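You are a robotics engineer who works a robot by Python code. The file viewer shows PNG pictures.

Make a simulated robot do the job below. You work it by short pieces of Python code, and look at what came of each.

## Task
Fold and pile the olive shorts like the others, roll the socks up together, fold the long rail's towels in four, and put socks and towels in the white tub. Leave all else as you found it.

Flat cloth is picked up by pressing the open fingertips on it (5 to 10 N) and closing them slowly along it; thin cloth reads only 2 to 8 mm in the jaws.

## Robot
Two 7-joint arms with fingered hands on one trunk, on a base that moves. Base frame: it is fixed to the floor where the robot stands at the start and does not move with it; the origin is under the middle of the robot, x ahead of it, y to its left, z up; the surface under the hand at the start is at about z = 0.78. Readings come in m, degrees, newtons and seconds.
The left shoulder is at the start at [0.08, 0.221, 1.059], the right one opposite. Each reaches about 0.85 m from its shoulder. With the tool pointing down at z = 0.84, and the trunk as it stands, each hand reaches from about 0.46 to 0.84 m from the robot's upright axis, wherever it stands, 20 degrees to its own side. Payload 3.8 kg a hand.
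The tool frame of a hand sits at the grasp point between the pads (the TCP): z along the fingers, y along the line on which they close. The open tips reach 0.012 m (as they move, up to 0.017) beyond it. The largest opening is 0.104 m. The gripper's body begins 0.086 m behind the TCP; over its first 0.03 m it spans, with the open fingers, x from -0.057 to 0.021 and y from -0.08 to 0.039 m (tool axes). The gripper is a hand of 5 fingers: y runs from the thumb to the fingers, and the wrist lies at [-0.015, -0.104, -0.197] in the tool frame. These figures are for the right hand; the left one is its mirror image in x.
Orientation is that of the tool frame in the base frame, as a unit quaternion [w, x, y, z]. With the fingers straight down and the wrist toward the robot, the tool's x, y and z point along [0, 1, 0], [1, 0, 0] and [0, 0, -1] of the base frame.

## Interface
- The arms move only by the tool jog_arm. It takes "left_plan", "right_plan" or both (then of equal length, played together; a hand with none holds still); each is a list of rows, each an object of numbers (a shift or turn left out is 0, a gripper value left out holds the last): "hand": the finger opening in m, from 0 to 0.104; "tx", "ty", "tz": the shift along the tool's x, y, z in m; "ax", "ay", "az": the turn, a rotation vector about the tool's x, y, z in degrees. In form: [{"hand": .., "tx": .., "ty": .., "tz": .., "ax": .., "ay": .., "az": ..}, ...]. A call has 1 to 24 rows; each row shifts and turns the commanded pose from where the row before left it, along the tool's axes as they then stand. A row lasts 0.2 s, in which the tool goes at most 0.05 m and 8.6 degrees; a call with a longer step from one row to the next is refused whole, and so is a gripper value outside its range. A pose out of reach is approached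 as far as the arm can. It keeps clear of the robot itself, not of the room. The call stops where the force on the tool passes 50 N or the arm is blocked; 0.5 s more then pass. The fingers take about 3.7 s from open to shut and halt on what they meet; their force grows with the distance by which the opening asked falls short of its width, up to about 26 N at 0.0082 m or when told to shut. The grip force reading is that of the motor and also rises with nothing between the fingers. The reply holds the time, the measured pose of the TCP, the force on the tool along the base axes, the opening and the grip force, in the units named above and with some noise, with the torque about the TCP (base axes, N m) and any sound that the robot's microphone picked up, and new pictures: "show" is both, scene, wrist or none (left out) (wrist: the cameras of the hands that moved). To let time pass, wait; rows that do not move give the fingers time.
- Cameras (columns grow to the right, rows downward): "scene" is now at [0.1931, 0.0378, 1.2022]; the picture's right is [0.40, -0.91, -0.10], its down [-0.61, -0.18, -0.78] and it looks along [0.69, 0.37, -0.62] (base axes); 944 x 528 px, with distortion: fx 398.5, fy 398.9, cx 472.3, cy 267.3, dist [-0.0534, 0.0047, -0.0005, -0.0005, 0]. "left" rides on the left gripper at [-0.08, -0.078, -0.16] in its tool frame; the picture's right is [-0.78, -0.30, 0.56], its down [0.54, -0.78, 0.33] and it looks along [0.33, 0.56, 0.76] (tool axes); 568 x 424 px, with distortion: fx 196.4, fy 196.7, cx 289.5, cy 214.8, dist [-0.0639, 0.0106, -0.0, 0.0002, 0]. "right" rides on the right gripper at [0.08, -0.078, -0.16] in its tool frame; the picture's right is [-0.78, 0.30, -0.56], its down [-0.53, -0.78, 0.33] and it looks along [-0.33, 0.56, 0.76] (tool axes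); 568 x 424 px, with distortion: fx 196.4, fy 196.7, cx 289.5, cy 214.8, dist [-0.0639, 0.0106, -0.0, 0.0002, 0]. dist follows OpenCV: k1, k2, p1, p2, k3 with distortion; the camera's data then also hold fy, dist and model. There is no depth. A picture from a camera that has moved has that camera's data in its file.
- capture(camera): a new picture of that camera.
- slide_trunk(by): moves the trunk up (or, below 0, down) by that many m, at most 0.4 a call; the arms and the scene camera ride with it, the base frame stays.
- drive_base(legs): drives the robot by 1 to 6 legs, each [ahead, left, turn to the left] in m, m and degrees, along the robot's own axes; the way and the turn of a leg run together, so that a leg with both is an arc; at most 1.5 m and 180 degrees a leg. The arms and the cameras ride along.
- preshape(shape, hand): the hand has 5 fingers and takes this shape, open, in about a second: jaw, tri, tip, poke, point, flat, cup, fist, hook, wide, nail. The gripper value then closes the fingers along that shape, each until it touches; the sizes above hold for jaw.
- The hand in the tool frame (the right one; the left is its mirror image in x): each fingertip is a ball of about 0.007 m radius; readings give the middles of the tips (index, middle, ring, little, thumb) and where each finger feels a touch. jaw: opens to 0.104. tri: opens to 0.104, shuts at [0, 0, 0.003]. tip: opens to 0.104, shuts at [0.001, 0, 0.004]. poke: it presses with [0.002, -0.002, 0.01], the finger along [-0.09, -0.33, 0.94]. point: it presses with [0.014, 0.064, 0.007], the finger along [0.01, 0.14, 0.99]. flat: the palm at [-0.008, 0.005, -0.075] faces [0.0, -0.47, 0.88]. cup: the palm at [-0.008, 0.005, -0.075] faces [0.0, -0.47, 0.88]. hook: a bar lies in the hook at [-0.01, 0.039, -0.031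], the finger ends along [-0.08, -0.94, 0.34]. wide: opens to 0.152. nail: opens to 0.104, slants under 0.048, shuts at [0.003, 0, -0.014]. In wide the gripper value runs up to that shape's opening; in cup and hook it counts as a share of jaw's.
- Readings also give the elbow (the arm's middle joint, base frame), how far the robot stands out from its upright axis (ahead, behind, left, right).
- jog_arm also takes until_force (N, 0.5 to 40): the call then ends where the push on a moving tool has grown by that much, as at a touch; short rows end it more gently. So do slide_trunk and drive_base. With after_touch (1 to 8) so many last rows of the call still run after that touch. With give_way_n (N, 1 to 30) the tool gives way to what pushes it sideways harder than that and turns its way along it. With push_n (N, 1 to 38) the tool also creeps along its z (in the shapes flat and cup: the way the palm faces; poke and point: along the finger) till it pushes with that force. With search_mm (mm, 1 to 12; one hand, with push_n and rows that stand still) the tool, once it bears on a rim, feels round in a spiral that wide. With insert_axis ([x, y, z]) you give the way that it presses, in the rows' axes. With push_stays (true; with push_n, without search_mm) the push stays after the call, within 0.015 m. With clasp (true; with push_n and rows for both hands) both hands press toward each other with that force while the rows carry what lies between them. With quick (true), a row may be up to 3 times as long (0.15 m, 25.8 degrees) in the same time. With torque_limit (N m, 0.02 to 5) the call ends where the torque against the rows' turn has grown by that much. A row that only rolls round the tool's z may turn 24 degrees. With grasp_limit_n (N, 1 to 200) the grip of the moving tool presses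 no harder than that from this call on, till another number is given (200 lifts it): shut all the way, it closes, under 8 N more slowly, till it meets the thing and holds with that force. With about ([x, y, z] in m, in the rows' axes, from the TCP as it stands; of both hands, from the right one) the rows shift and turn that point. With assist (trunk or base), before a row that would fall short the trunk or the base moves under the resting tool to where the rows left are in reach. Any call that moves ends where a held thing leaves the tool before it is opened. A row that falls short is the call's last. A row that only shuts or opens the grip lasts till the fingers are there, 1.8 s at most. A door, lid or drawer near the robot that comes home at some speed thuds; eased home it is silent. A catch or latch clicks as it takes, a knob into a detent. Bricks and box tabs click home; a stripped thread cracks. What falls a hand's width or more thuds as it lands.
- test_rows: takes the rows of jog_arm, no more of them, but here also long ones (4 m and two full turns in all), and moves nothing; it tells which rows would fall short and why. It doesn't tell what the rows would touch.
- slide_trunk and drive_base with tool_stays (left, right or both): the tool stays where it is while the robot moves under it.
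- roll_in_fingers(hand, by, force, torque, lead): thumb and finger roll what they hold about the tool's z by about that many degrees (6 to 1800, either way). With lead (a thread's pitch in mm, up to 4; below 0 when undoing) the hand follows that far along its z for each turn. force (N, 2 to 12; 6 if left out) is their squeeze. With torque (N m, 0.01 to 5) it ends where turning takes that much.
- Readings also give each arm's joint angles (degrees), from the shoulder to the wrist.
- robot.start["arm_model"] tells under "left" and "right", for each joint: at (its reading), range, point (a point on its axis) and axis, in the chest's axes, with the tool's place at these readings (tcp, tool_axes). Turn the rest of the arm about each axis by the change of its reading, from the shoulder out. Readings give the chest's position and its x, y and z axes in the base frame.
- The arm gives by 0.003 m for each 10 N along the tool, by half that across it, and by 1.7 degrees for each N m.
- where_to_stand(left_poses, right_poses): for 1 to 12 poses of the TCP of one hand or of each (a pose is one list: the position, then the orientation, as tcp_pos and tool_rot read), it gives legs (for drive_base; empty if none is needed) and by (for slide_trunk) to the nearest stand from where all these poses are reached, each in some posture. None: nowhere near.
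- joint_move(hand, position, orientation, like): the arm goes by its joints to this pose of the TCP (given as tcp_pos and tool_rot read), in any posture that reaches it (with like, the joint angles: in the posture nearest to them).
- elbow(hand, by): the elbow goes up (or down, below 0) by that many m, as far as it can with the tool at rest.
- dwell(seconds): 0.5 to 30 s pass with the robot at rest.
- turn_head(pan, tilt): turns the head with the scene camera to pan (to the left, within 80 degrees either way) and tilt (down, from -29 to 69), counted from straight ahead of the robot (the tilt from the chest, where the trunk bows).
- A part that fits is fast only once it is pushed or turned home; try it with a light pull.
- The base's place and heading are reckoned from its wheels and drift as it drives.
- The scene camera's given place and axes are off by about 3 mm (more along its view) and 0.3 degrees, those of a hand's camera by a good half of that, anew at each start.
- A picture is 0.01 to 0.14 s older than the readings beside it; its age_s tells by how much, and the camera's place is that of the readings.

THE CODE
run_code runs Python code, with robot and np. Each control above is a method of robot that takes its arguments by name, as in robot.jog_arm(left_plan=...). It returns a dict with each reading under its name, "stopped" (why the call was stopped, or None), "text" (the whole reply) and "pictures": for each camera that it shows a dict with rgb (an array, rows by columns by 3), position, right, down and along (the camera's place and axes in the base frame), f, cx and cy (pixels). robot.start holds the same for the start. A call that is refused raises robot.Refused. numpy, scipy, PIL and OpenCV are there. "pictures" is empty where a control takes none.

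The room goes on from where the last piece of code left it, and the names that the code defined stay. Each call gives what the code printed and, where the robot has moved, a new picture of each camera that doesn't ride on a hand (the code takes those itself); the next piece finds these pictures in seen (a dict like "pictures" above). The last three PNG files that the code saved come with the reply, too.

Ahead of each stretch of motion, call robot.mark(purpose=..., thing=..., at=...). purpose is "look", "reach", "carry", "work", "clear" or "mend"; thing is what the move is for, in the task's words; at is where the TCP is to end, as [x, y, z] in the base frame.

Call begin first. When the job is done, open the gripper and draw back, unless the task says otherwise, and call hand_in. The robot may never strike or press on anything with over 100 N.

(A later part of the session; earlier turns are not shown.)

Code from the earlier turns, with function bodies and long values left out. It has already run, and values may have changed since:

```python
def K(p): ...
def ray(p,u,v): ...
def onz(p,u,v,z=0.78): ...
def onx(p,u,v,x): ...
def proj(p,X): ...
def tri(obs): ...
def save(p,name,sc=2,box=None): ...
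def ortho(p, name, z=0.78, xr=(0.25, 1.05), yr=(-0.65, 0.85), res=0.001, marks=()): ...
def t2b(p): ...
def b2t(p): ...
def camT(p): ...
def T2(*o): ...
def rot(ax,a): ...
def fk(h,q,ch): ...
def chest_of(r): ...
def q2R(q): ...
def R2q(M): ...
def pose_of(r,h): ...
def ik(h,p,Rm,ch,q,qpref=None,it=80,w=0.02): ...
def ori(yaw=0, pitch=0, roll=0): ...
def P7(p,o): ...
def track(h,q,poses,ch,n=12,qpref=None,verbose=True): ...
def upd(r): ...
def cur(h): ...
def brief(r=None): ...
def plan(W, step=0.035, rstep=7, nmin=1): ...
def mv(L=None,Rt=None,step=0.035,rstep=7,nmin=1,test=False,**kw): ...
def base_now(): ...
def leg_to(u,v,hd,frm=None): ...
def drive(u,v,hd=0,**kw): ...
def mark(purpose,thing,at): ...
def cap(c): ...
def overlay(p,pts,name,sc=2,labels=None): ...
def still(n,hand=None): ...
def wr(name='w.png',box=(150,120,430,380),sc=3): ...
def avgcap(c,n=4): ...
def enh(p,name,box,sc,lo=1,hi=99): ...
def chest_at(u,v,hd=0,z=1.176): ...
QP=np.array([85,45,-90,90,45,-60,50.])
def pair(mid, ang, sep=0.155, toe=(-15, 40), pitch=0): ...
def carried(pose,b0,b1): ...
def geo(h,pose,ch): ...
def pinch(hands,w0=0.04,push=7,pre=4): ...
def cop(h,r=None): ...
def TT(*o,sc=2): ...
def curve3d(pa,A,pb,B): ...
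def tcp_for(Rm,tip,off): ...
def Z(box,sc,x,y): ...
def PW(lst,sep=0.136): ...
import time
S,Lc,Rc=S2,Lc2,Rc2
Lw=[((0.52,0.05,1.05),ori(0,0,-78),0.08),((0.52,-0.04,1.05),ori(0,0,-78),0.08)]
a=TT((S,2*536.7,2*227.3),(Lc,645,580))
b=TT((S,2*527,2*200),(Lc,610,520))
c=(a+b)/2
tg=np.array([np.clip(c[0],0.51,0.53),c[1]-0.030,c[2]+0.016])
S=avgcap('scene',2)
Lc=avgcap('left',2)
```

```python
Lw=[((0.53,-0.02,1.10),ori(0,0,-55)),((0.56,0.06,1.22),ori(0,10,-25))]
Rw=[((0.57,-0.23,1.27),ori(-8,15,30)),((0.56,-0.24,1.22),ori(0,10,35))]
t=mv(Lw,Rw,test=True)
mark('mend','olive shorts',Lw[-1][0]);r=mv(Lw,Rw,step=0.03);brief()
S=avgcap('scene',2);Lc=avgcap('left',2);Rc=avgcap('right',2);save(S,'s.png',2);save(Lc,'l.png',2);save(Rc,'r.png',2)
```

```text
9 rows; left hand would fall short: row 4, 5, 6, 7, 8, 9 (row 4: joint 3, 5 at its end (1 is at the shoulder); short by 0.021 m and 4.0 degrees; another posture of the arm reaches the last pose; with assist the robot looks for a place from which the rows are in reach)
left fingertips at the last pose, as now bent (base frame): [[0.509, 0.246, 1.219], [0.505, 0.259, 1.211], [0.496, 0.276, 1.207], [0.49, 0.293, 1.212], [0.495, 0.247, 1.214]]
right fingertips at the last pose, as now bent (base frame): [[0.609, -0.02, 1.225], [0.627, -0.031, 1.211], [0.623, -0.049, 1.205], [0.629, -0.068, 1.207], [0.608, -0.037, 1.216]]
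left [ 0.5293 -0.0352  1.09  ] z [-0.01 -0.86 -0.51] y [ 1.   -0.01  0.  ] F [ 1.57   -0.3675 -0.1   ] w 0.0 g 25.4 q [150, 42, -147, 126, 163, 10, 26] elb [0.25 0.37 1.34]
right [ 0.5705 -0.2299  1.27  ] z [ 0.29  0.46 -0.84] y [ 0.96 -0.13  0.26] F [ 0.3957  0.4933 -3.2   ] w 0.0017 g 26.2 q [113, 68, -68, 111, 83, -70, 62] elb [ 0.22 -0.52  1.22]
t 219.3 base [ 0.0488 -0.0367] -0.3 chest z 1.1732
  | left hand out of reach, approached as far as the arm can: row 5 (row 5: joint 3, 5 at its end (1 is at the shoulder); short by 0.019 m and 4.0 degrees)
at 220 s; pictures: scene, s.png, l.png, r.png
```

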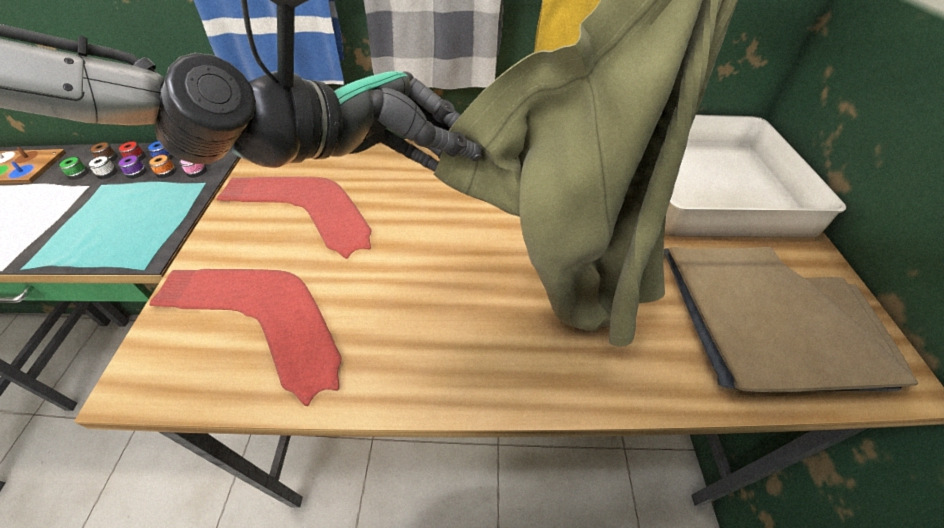

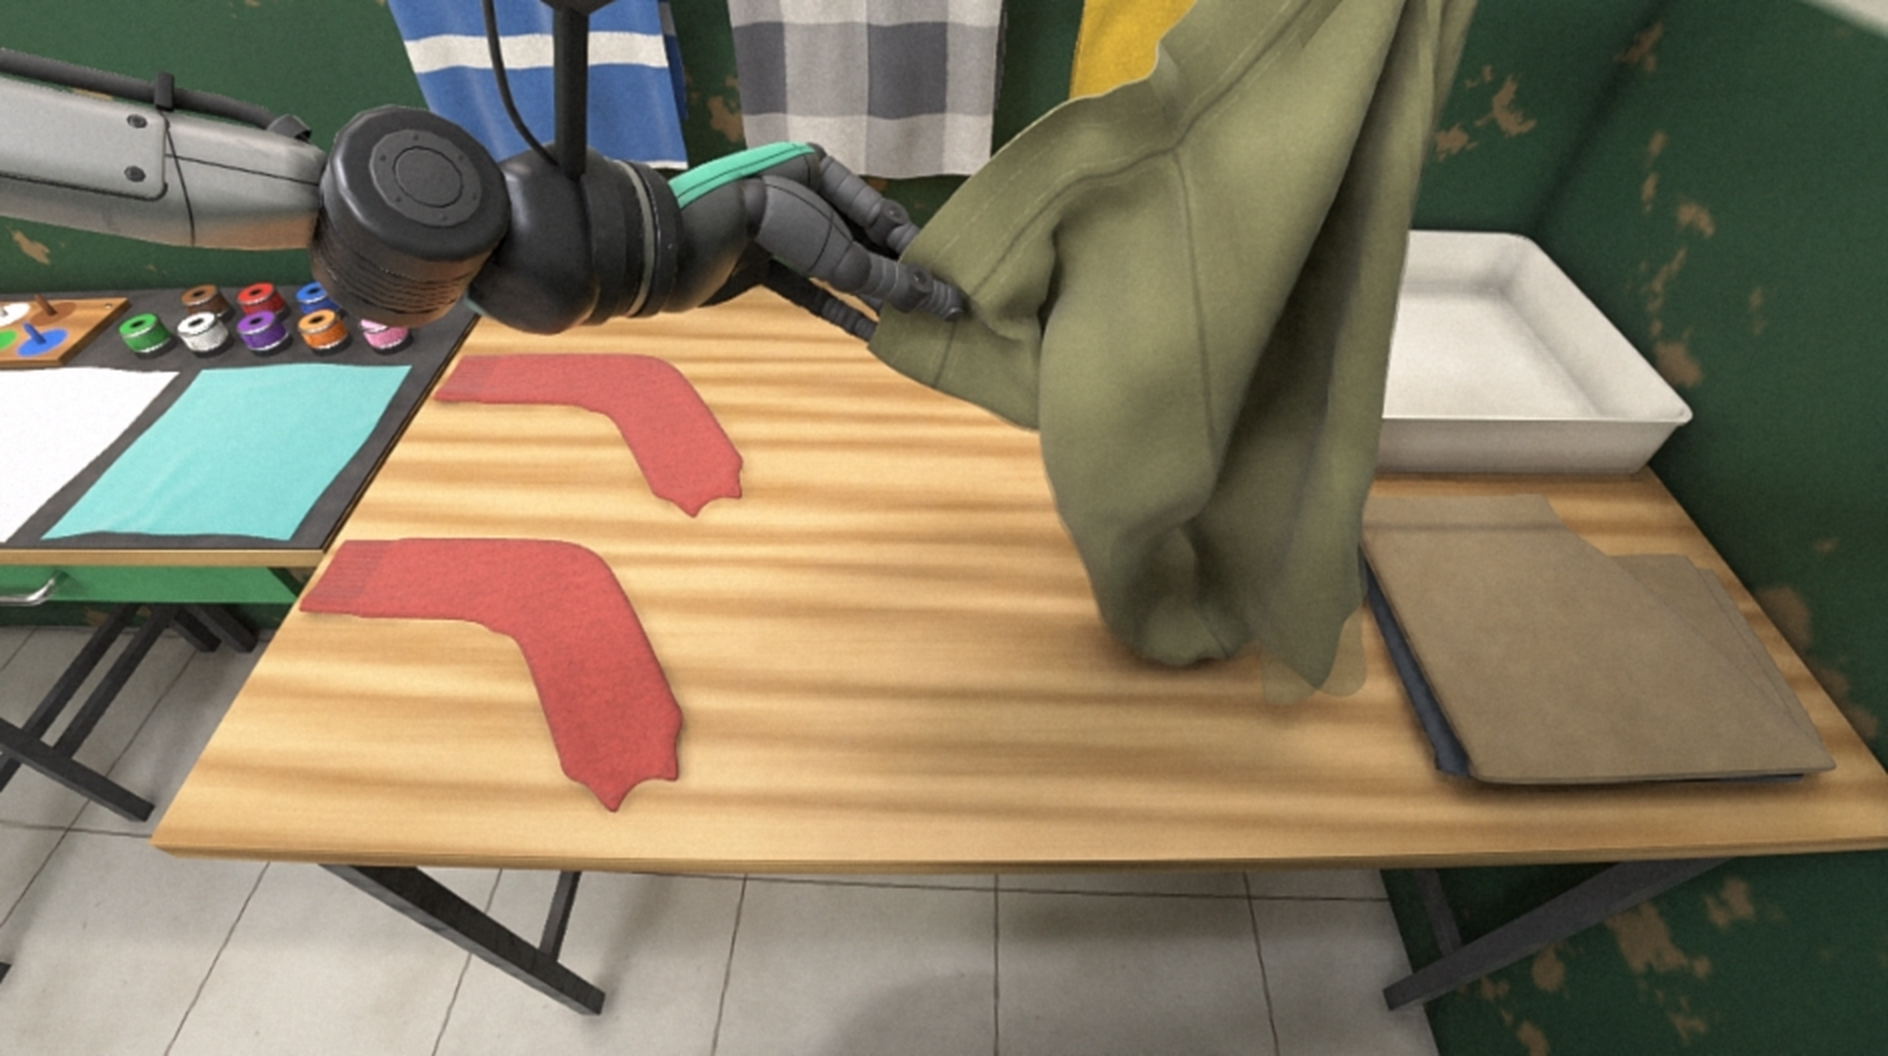

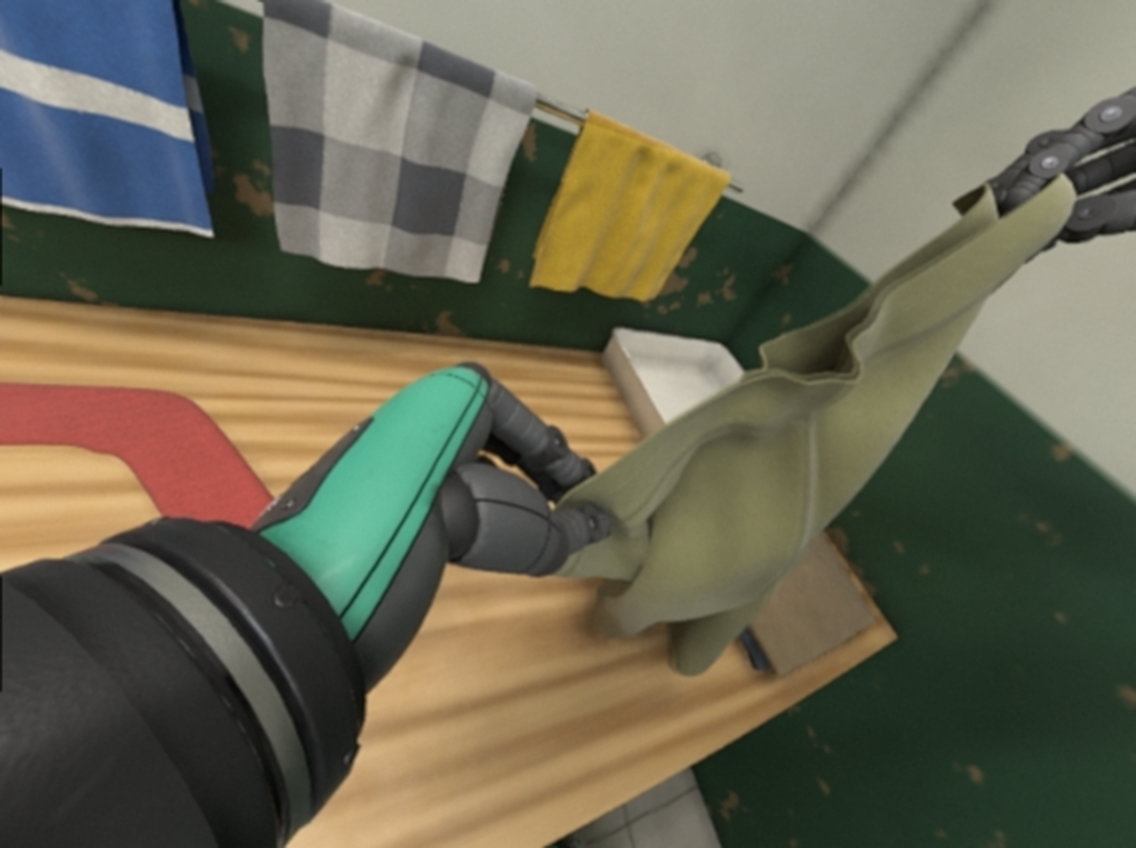

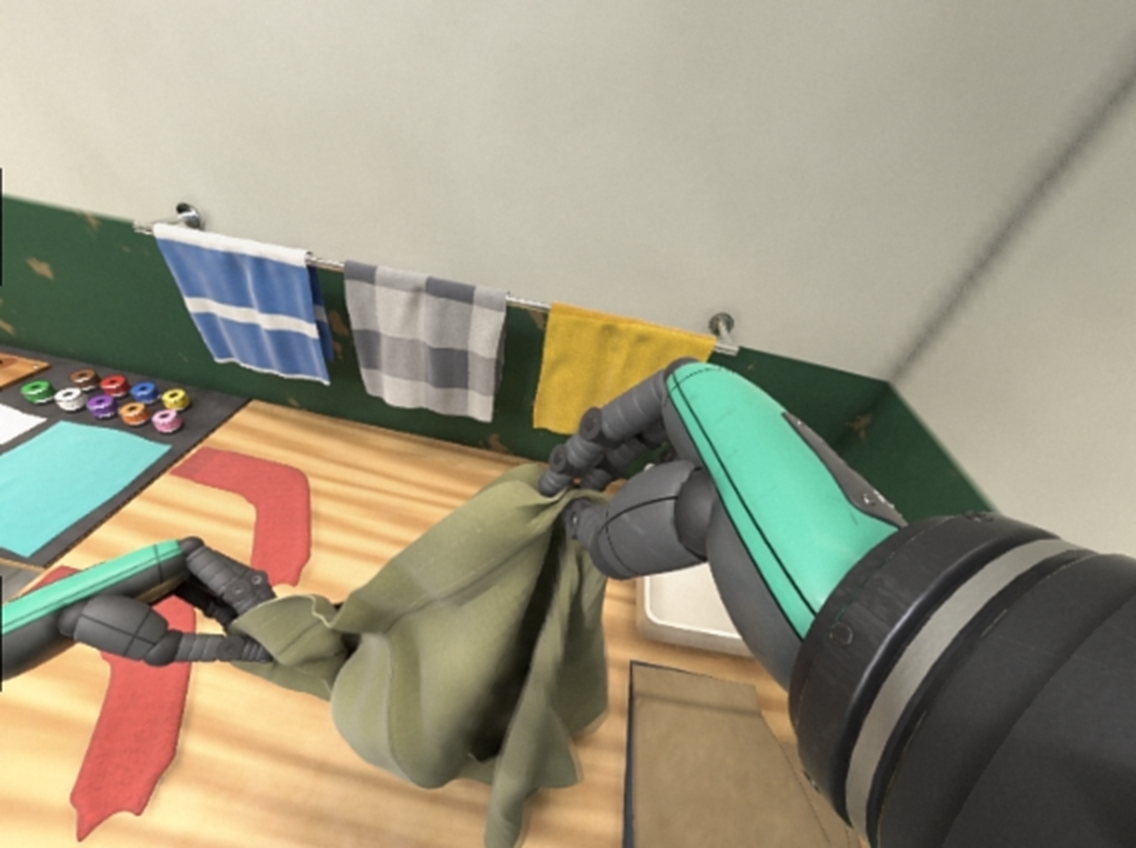

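```python
print([ (j['range']) for j in robot.start['arm_model']['left']['joints']] if 'joints' in robot.start['arm_model']['left'] else robot.start['arm_model']['left'])
print(QP)
import io,contextlib
def ok(L=None,Rt=None,**k):
    with contextlib.redirect_stdout(io.StringIO()):
        t=mv(L,Rt,test=True,**k)
    return t['text'].split('\n')[0]
for mid in [((0.56,0.0,1.12),ori(-30,0,-45)),((0.56,0.0,1.12),ori(-20,-15,-45)),((0.58,0.02,1.12),ori(-40,0,-30)),((0.56,0.03,1.1),ori(-25,0,-55))]:
    for end in [((0.60,0.06,1.22),ori(-30,10,-15)),((0.60,0.06,1.22),ori(-40,0,-15))]:
        print(ok([mid,end]))
```

```text
{'at': [164.65, 58.06, -85.29, 86.73, 102.29, -114.86, 31.63], 'range': [[-66.0, 170.0], [-23.0, 147.0], [-147.0, 147.0], [2.0, 144.0], [-164.0, 164.0], [-115.0, 115.0], [-172.0, 172.0]], 'point': [[0.0396, 0.152, 0.0002], [0.0396, 0.221, 0.0002], [0.0519, 0.2954, 0.0449], [0.0847, 0.4532, 0.174], [0.1046, 0.429, 0.2784], [0.1385, 0.3224, 0.4714], [0.1814, 0.322, 0.4369]], 'axis': [[0.0, -1.0, -0.0001], [-0.9644, 0.0, 0.2644], [-0.1399, -0.8486, -0.5103], [0.9796, -0.0434, -0.1962], [-0.1521, 0.4781, -0.865], [-0.3369, -0.8479, -0.4094], [-0.7791, 0.0069, 0.6268]], 'slides': [False, False, False, False, False, False, False], 'tcp': [0.288, 0.3061, 0.3057], 'tool_axes': [[0.0096, 1.0, 0.0009], [0.9695, -0.0095, 0.245], [0.245, -0.0015, -0.9695]]}
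[ 85.  45. -90.  90.  45. -60.  50.]
every row is in reach
every row is in reach
every row is in reach
every row is in reach
every row is in reach
every row is in reach
every row is in reach
every row is in reach
at 223 s; pictures: scene
```

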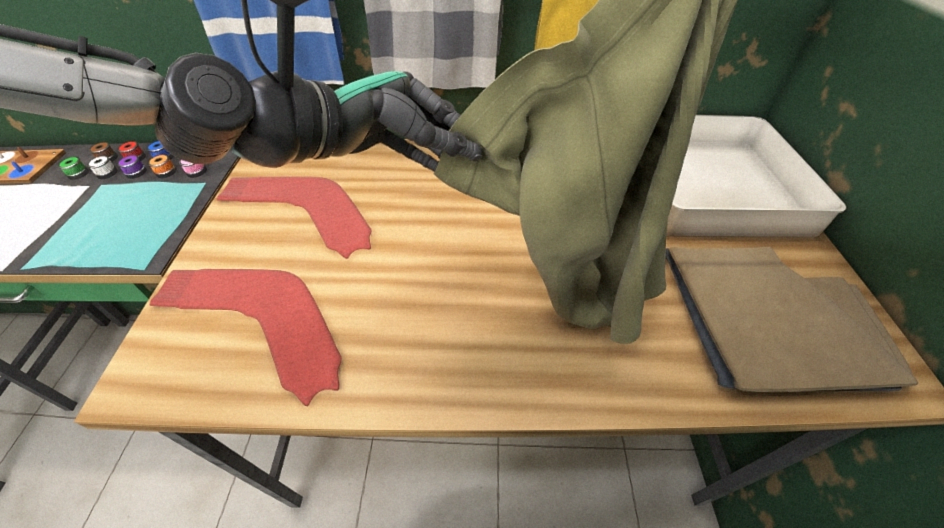

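```python
def go(L=None,Rt=None,m=None,**k):
    t=ok(L,Rt,**{a:k[a] for a in('step','rstep','nmin') if a in k})
    if 'every row' not in t: print('NOT RUN:',t);return None
    if m: mark(m[0],m[1],m[2] if len(m)>2 else (L or Rt)[-1][0])
    r=mv(L,Rt,**k);brief();return r
def look(n=2,w=True):
    global S,Lc,Rc
    S=avgcap('scene',n);save(S,'s.png',2)
    if w: Lc=avgcap('left',n);Rc=avgcap('right',n);save(Lc,'l.png',2);save(Rc,'r.png',2)
Lw=[((0.58,0.02,1.14),ori(-35,0,-35)),((0.64,0.085,1.28),ori(-25,25,-10))]
Rw=[((0.59,-0.23,1.28),ori(0,15,30)),((0.64,-0.235,1.28),ori(20,25,20))]
r=go(Lw,Rw,('mend','olive shorts'),step=0.03);look()
```

```text
left [0.6393 0.0815 1.2809] z [ 0.31 -0.33 -0.89] y [ 0.82 -0.39  0.43] F [  0.4904 -10.2039  -1.4   ] w 0.0 g 26.1 q [149, 47, -119, 92, 116, -38, 18] elb [0.24 0.38 1.33]
right [ 0.6401 -0.2306  1.2803] z [ 0.26  0.46 -0.85] y [0.85 0.31 0.43] F [-0.2128 10.9542 -1.8   ] w 0.0014 g 26.2 q [106, 58, -63, 88, 100, -60, 15] elb [ 0.27 -0.49  1.21]
t 226.2 base [ 0.0488 -0.0367] -0.3 chest z 1.1731
at 228 s; pictures: scene, s.png, l.png, r.png
```

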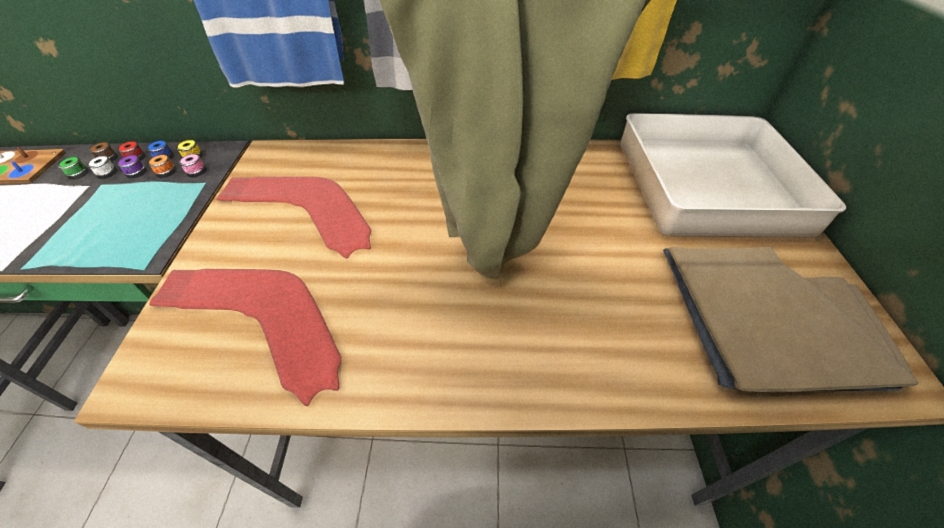

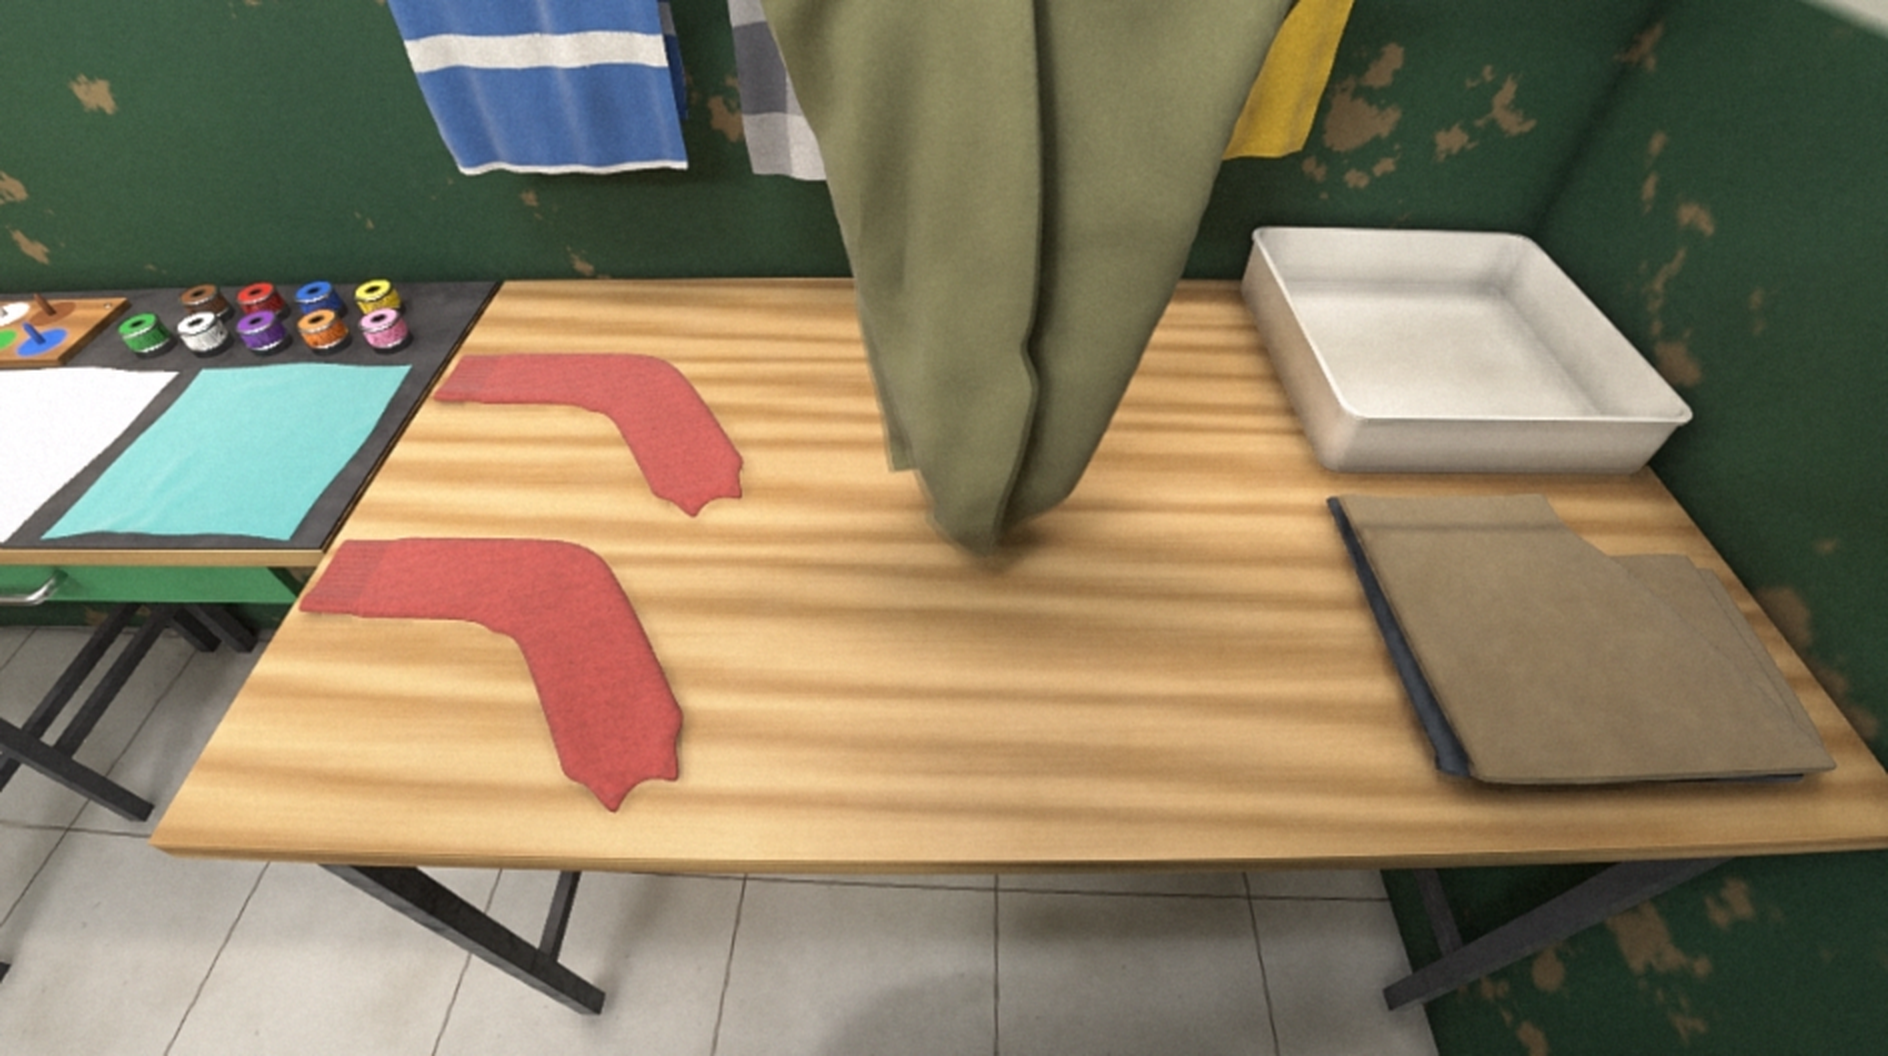

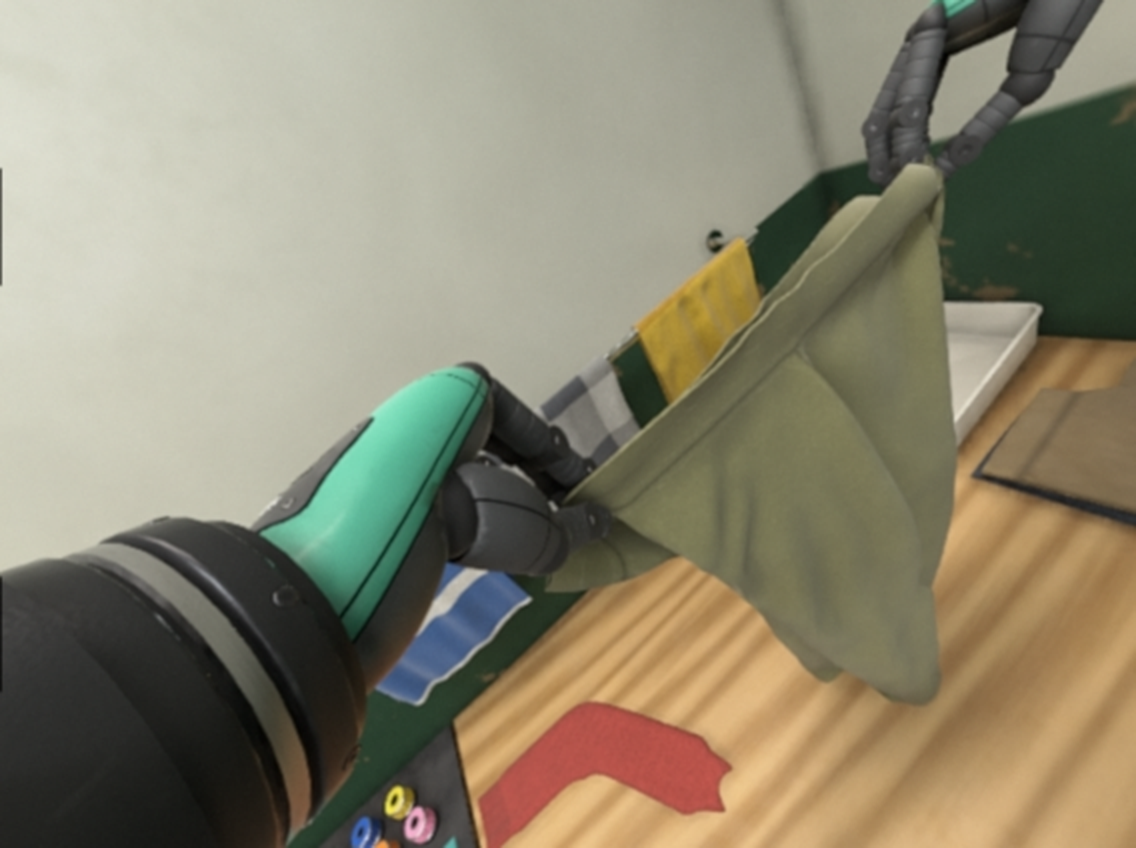

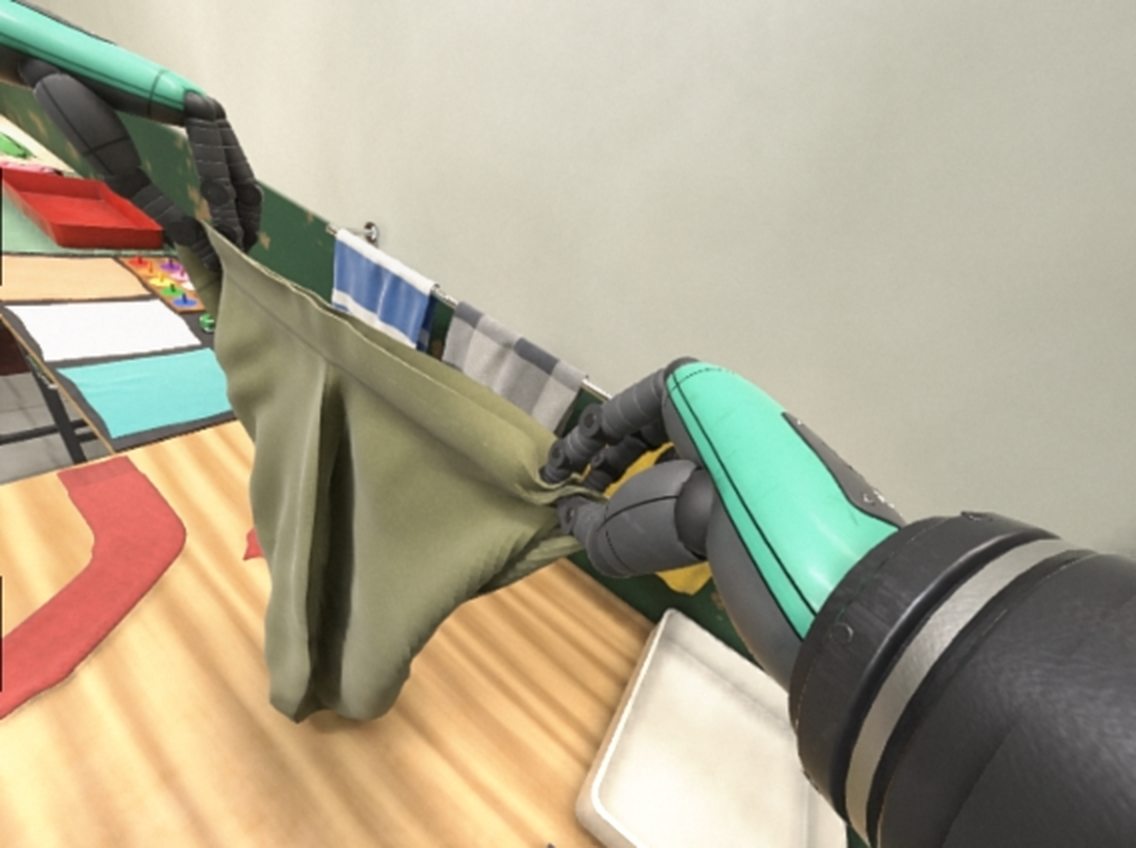

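```python
r=go([((0.64,0.074,1.32),ori(-15,30,0))],[((0.64,-0.226,1.32),ori(10,30,10))],('mend','olive shorts'))
time.sleep(3)
S=avgcap('scene',3);Lc=avgcap('left',3);Rc=avgcap('right',3)
enh(S,'s.png',(350,0,680,300),4);enh(Lc,'l.png',(250,60,520,400),4);enh(Rc,'r.png',(70,90,330,400),4)
```

```text
left [0.6403 0.0762 1.3201] z [ 0.48 -0.13 -0.87] y [ 0.84 -0.22  0.5 ] F [ 0.0397 -3.6398 -2.1   ] w 0.0 g 26.4 q [153, 42, -116, 96, 87, -47, 48] elb [0.23 0.36 1.36]
right [ 0.6403 -0.2287  1.3202] z [ 0.45  0.25 -0.86] y [0.86 0.15 0.5 ] F [-0.2902  4.6921 -1.9   ] w 0.0011 g 26.0 q [115, 56, -68, 96, 77, -64, 35] elb [ 0.27 -0.48  1.24]
t 230.8 base [ 0.0488 -0.0367] -0.3 chest z 1.1738
at 232 s; pictures: scene, s.png, l.png, r.png
```

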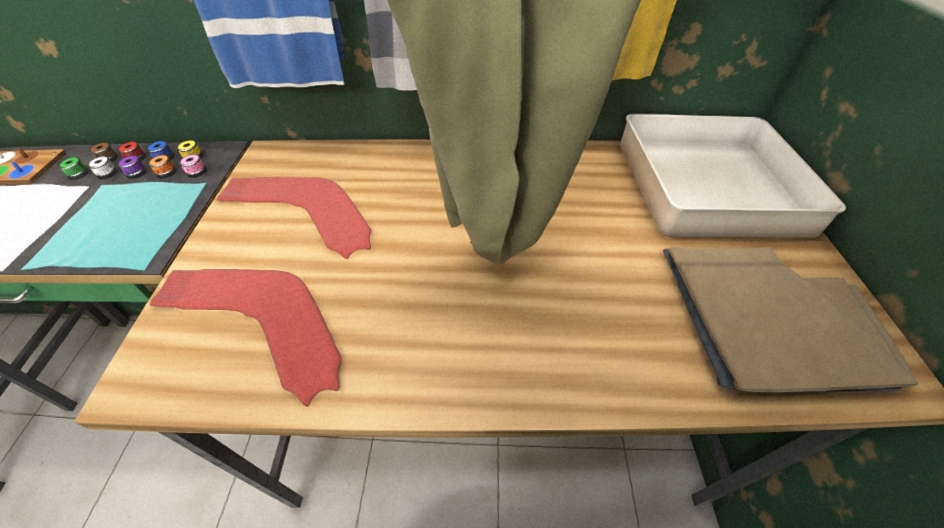

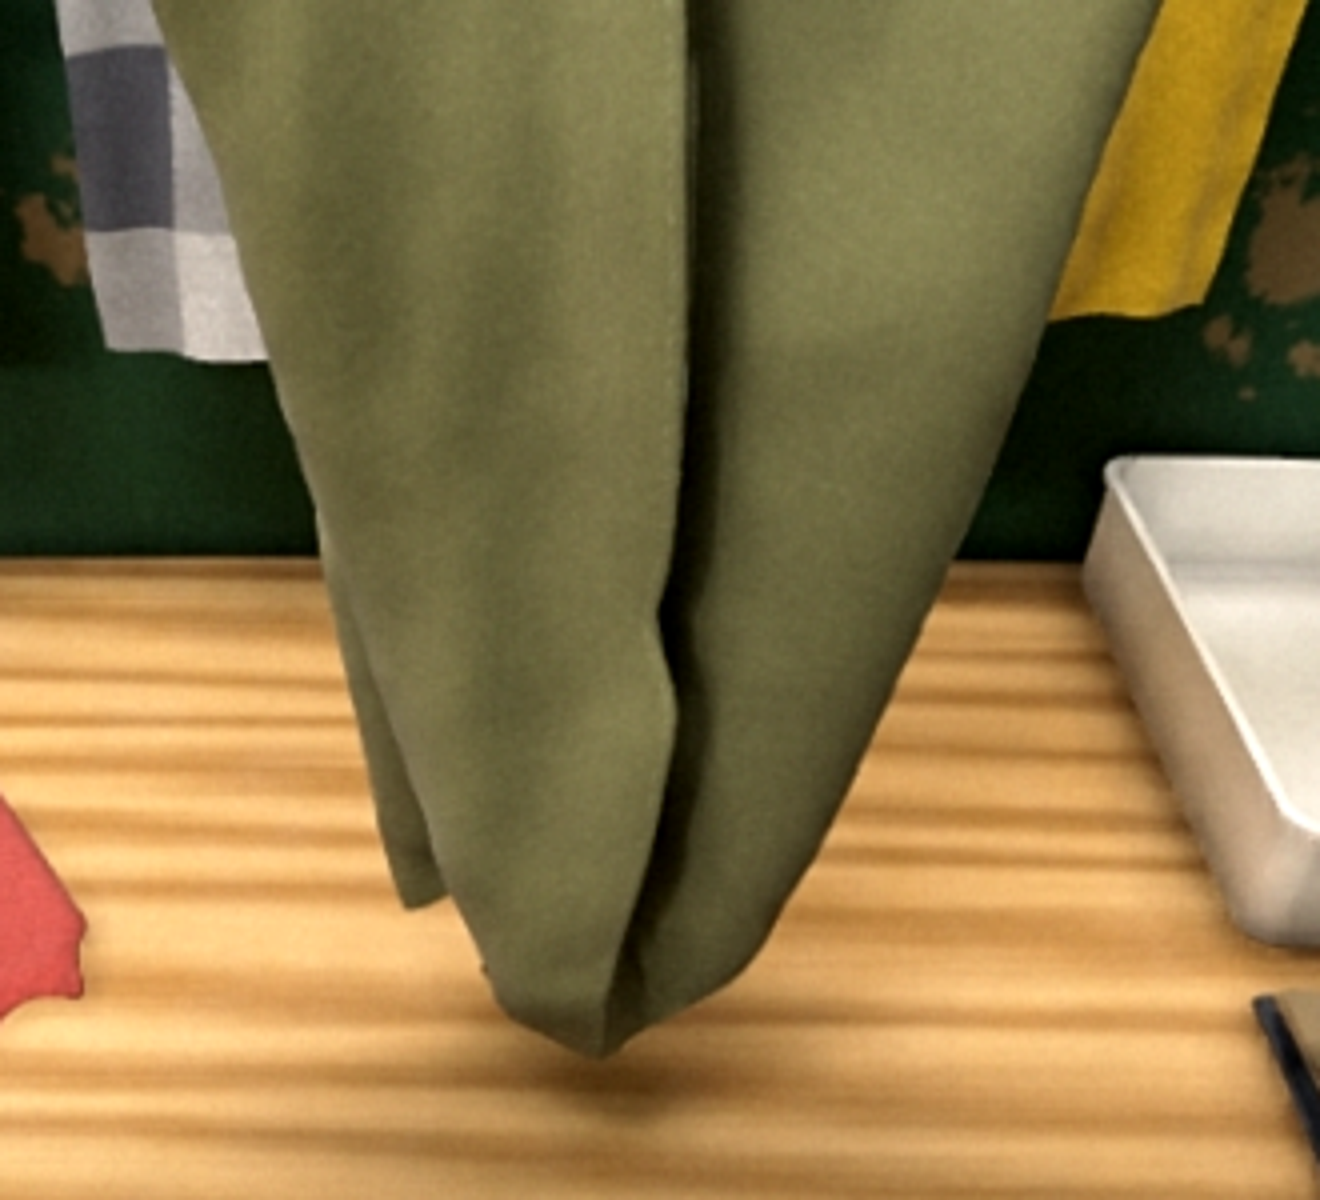

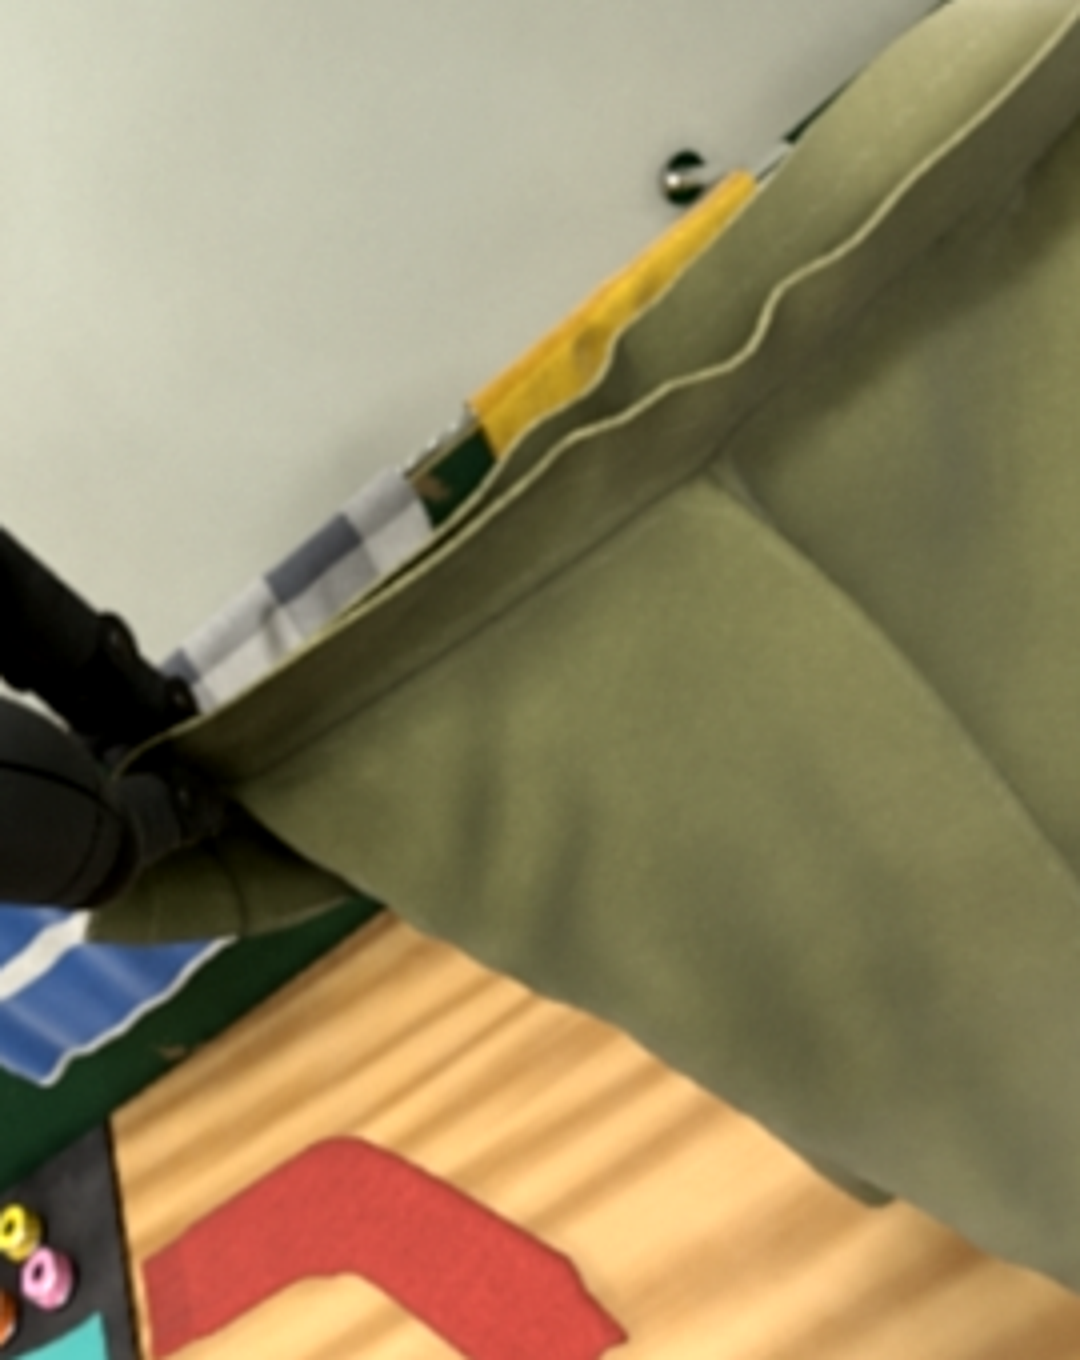

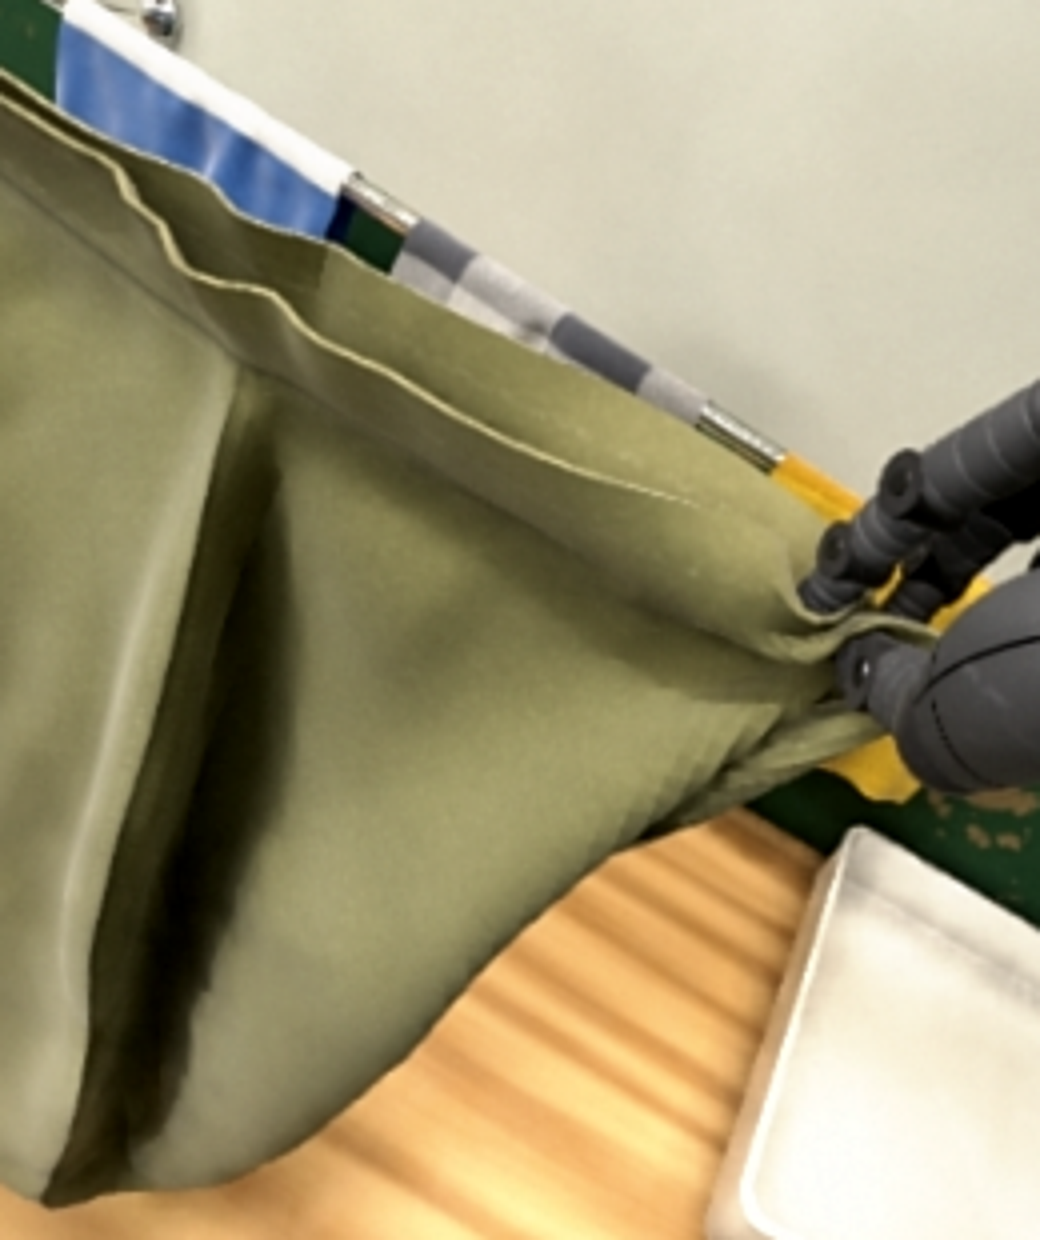

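```python
TT((S,2*453,2*226.5),(Lc,2*470,2*361))
TT((S,2*500,2*264),(Rc,2*82.5,2*391))
TT((S,2*515,2*152),(Rc,2*93,2*330))
save(Lc,'l.png',2);save(Rc,'r.png',2)
```

```text
[ 0.6374 -0.0076  0.8785] [[2.0, -0.5], [-1.0, 1.4]]
   [ 0.5777 -0.0758  0.8568] [[0.0, 0.0], [-0.0, -0.1]]
   [ 0.5947 -0.0761  1.0437] [[-7.2, -4.9], [2.2, 6.8]]
at 232 s; pictures: l.png, r.png
```

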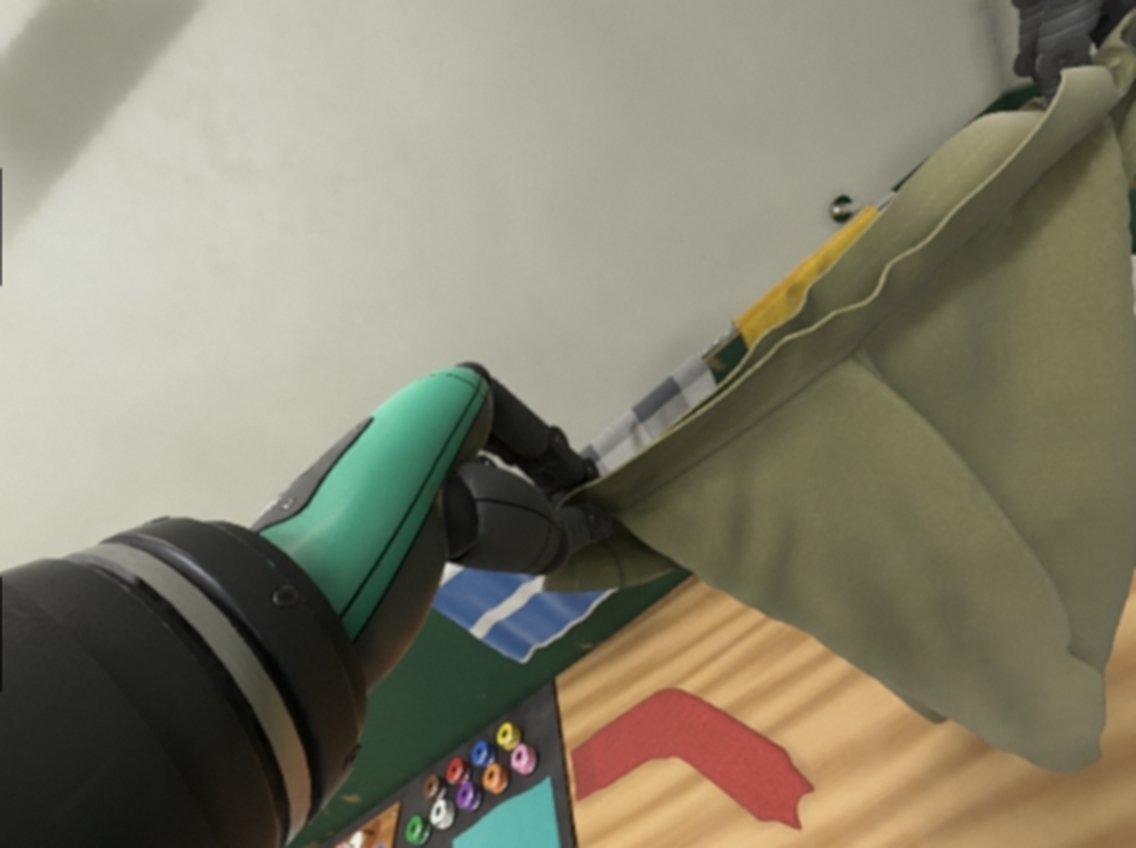

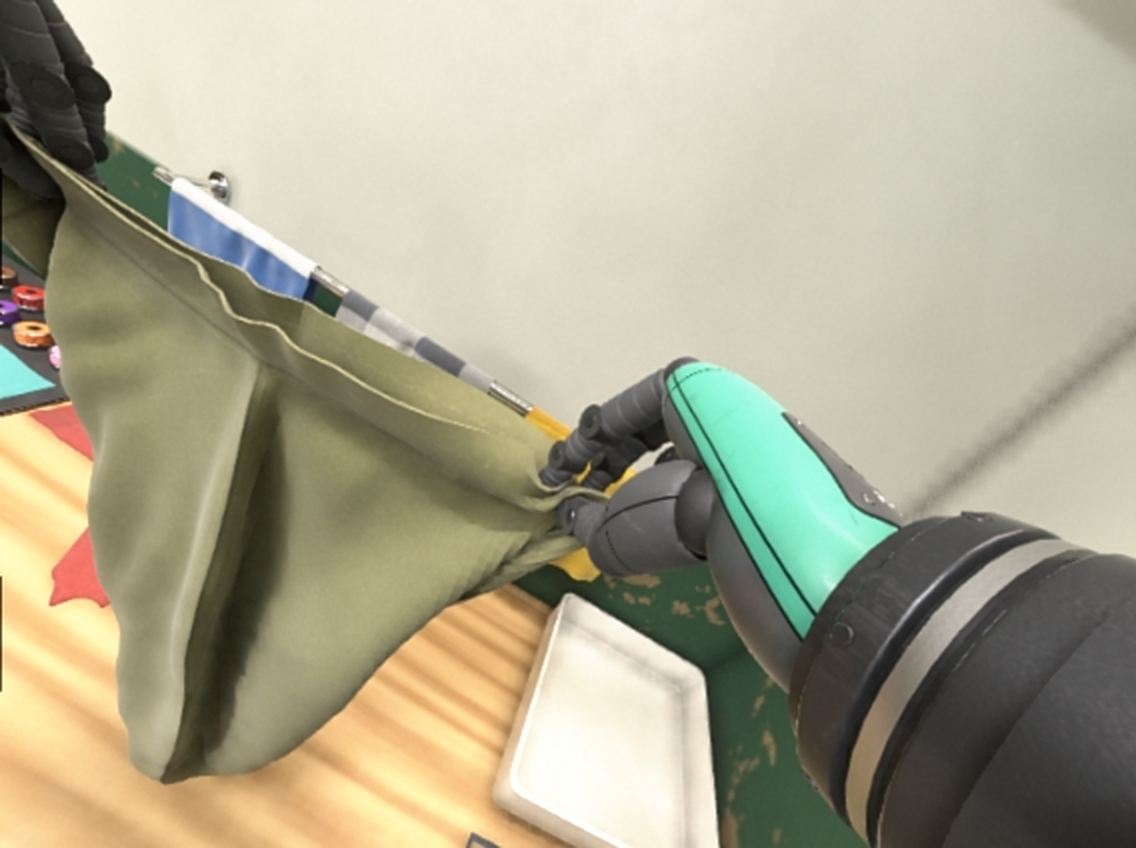

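```python
def hp(u,z,pit,c=-0.07,sep=0.296,toe=15,roll=5): return ((u,c+sep/2,z),ori(-toe,pit,-roll)),((u,c-sep/2,z),ori(toe,pit,roll))
P=[hp(0.83,1.29,50),hp(0.81,1.22,50),hp(0.67,1.11,45),hp(0.56,1.00,40),hp(0.48,0.90,35,toe=22),hp(0.44,0.835,30,toe=28)]
Lw=[p[0] for p in P];Rw=[p[1] for p in P]
print(ok(Lw,Rw,step=0.045))
r=go(Lw[:1],Rw[:1],('carry','olive shorts',Lw[-1][0]),step=0.02)
if r: 
    r=go(Lw[1:],Rw[1:],step=0.035)
look()
```

```text
every row is in reach
left [0.831  0.0786 1.2886] z [ 0.71 -0.28 -0.65] y [ 0.62 -0.17  0.76] F [ 0.1323 -0.7953 -1.9   ] w 0.0 g 25.7 q [126, 29, -112, 62, 65, -14, 53] elb [0.33 0.3  1.29]
right [ 0.8305 -0.2193  1.2889] z [ 0.71  0.28 -0.64] y [0.62 0.17 0.76] F [-0.5254  2.3268 -2.6   ] w 0.0008 g 25.8 q [103, 36, -70, 61, 71, -27, 14] elb [ 0.34 -0.41  1.21]
t 234.8 base [ 0.0488 -0.0367] -0.3 chest z 1.1741
left [0.4396 0.0792 0.8343] z [ 0.4  -0.31 -0.86] y [ 0.76 -0.41  0.5 ] F [ 0.6706 -0.7812 -0.7   ] w 0.0 g 26.2 q [66, 75, -108, 135, -38, -35, 107] elb [0.18 0.46 1.11]
right [ 0.4401 -0.2177  0.8351] z [ 0.4   0.31 -0.86] y [0.76 0.41 0.5 ] F [-0.1708  1.5559 -0.8   ] w 0.0011 g 26.2 q [30, 88, -71, 133, -54, -22, 122] elb [ 0.12 -0.55  1.14]
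t 239.6 base [ 0.0488 -0.0367] -0.3 chest z 1.1737
at 240 s; pictures: scene, s.png, l.png, r.png
```

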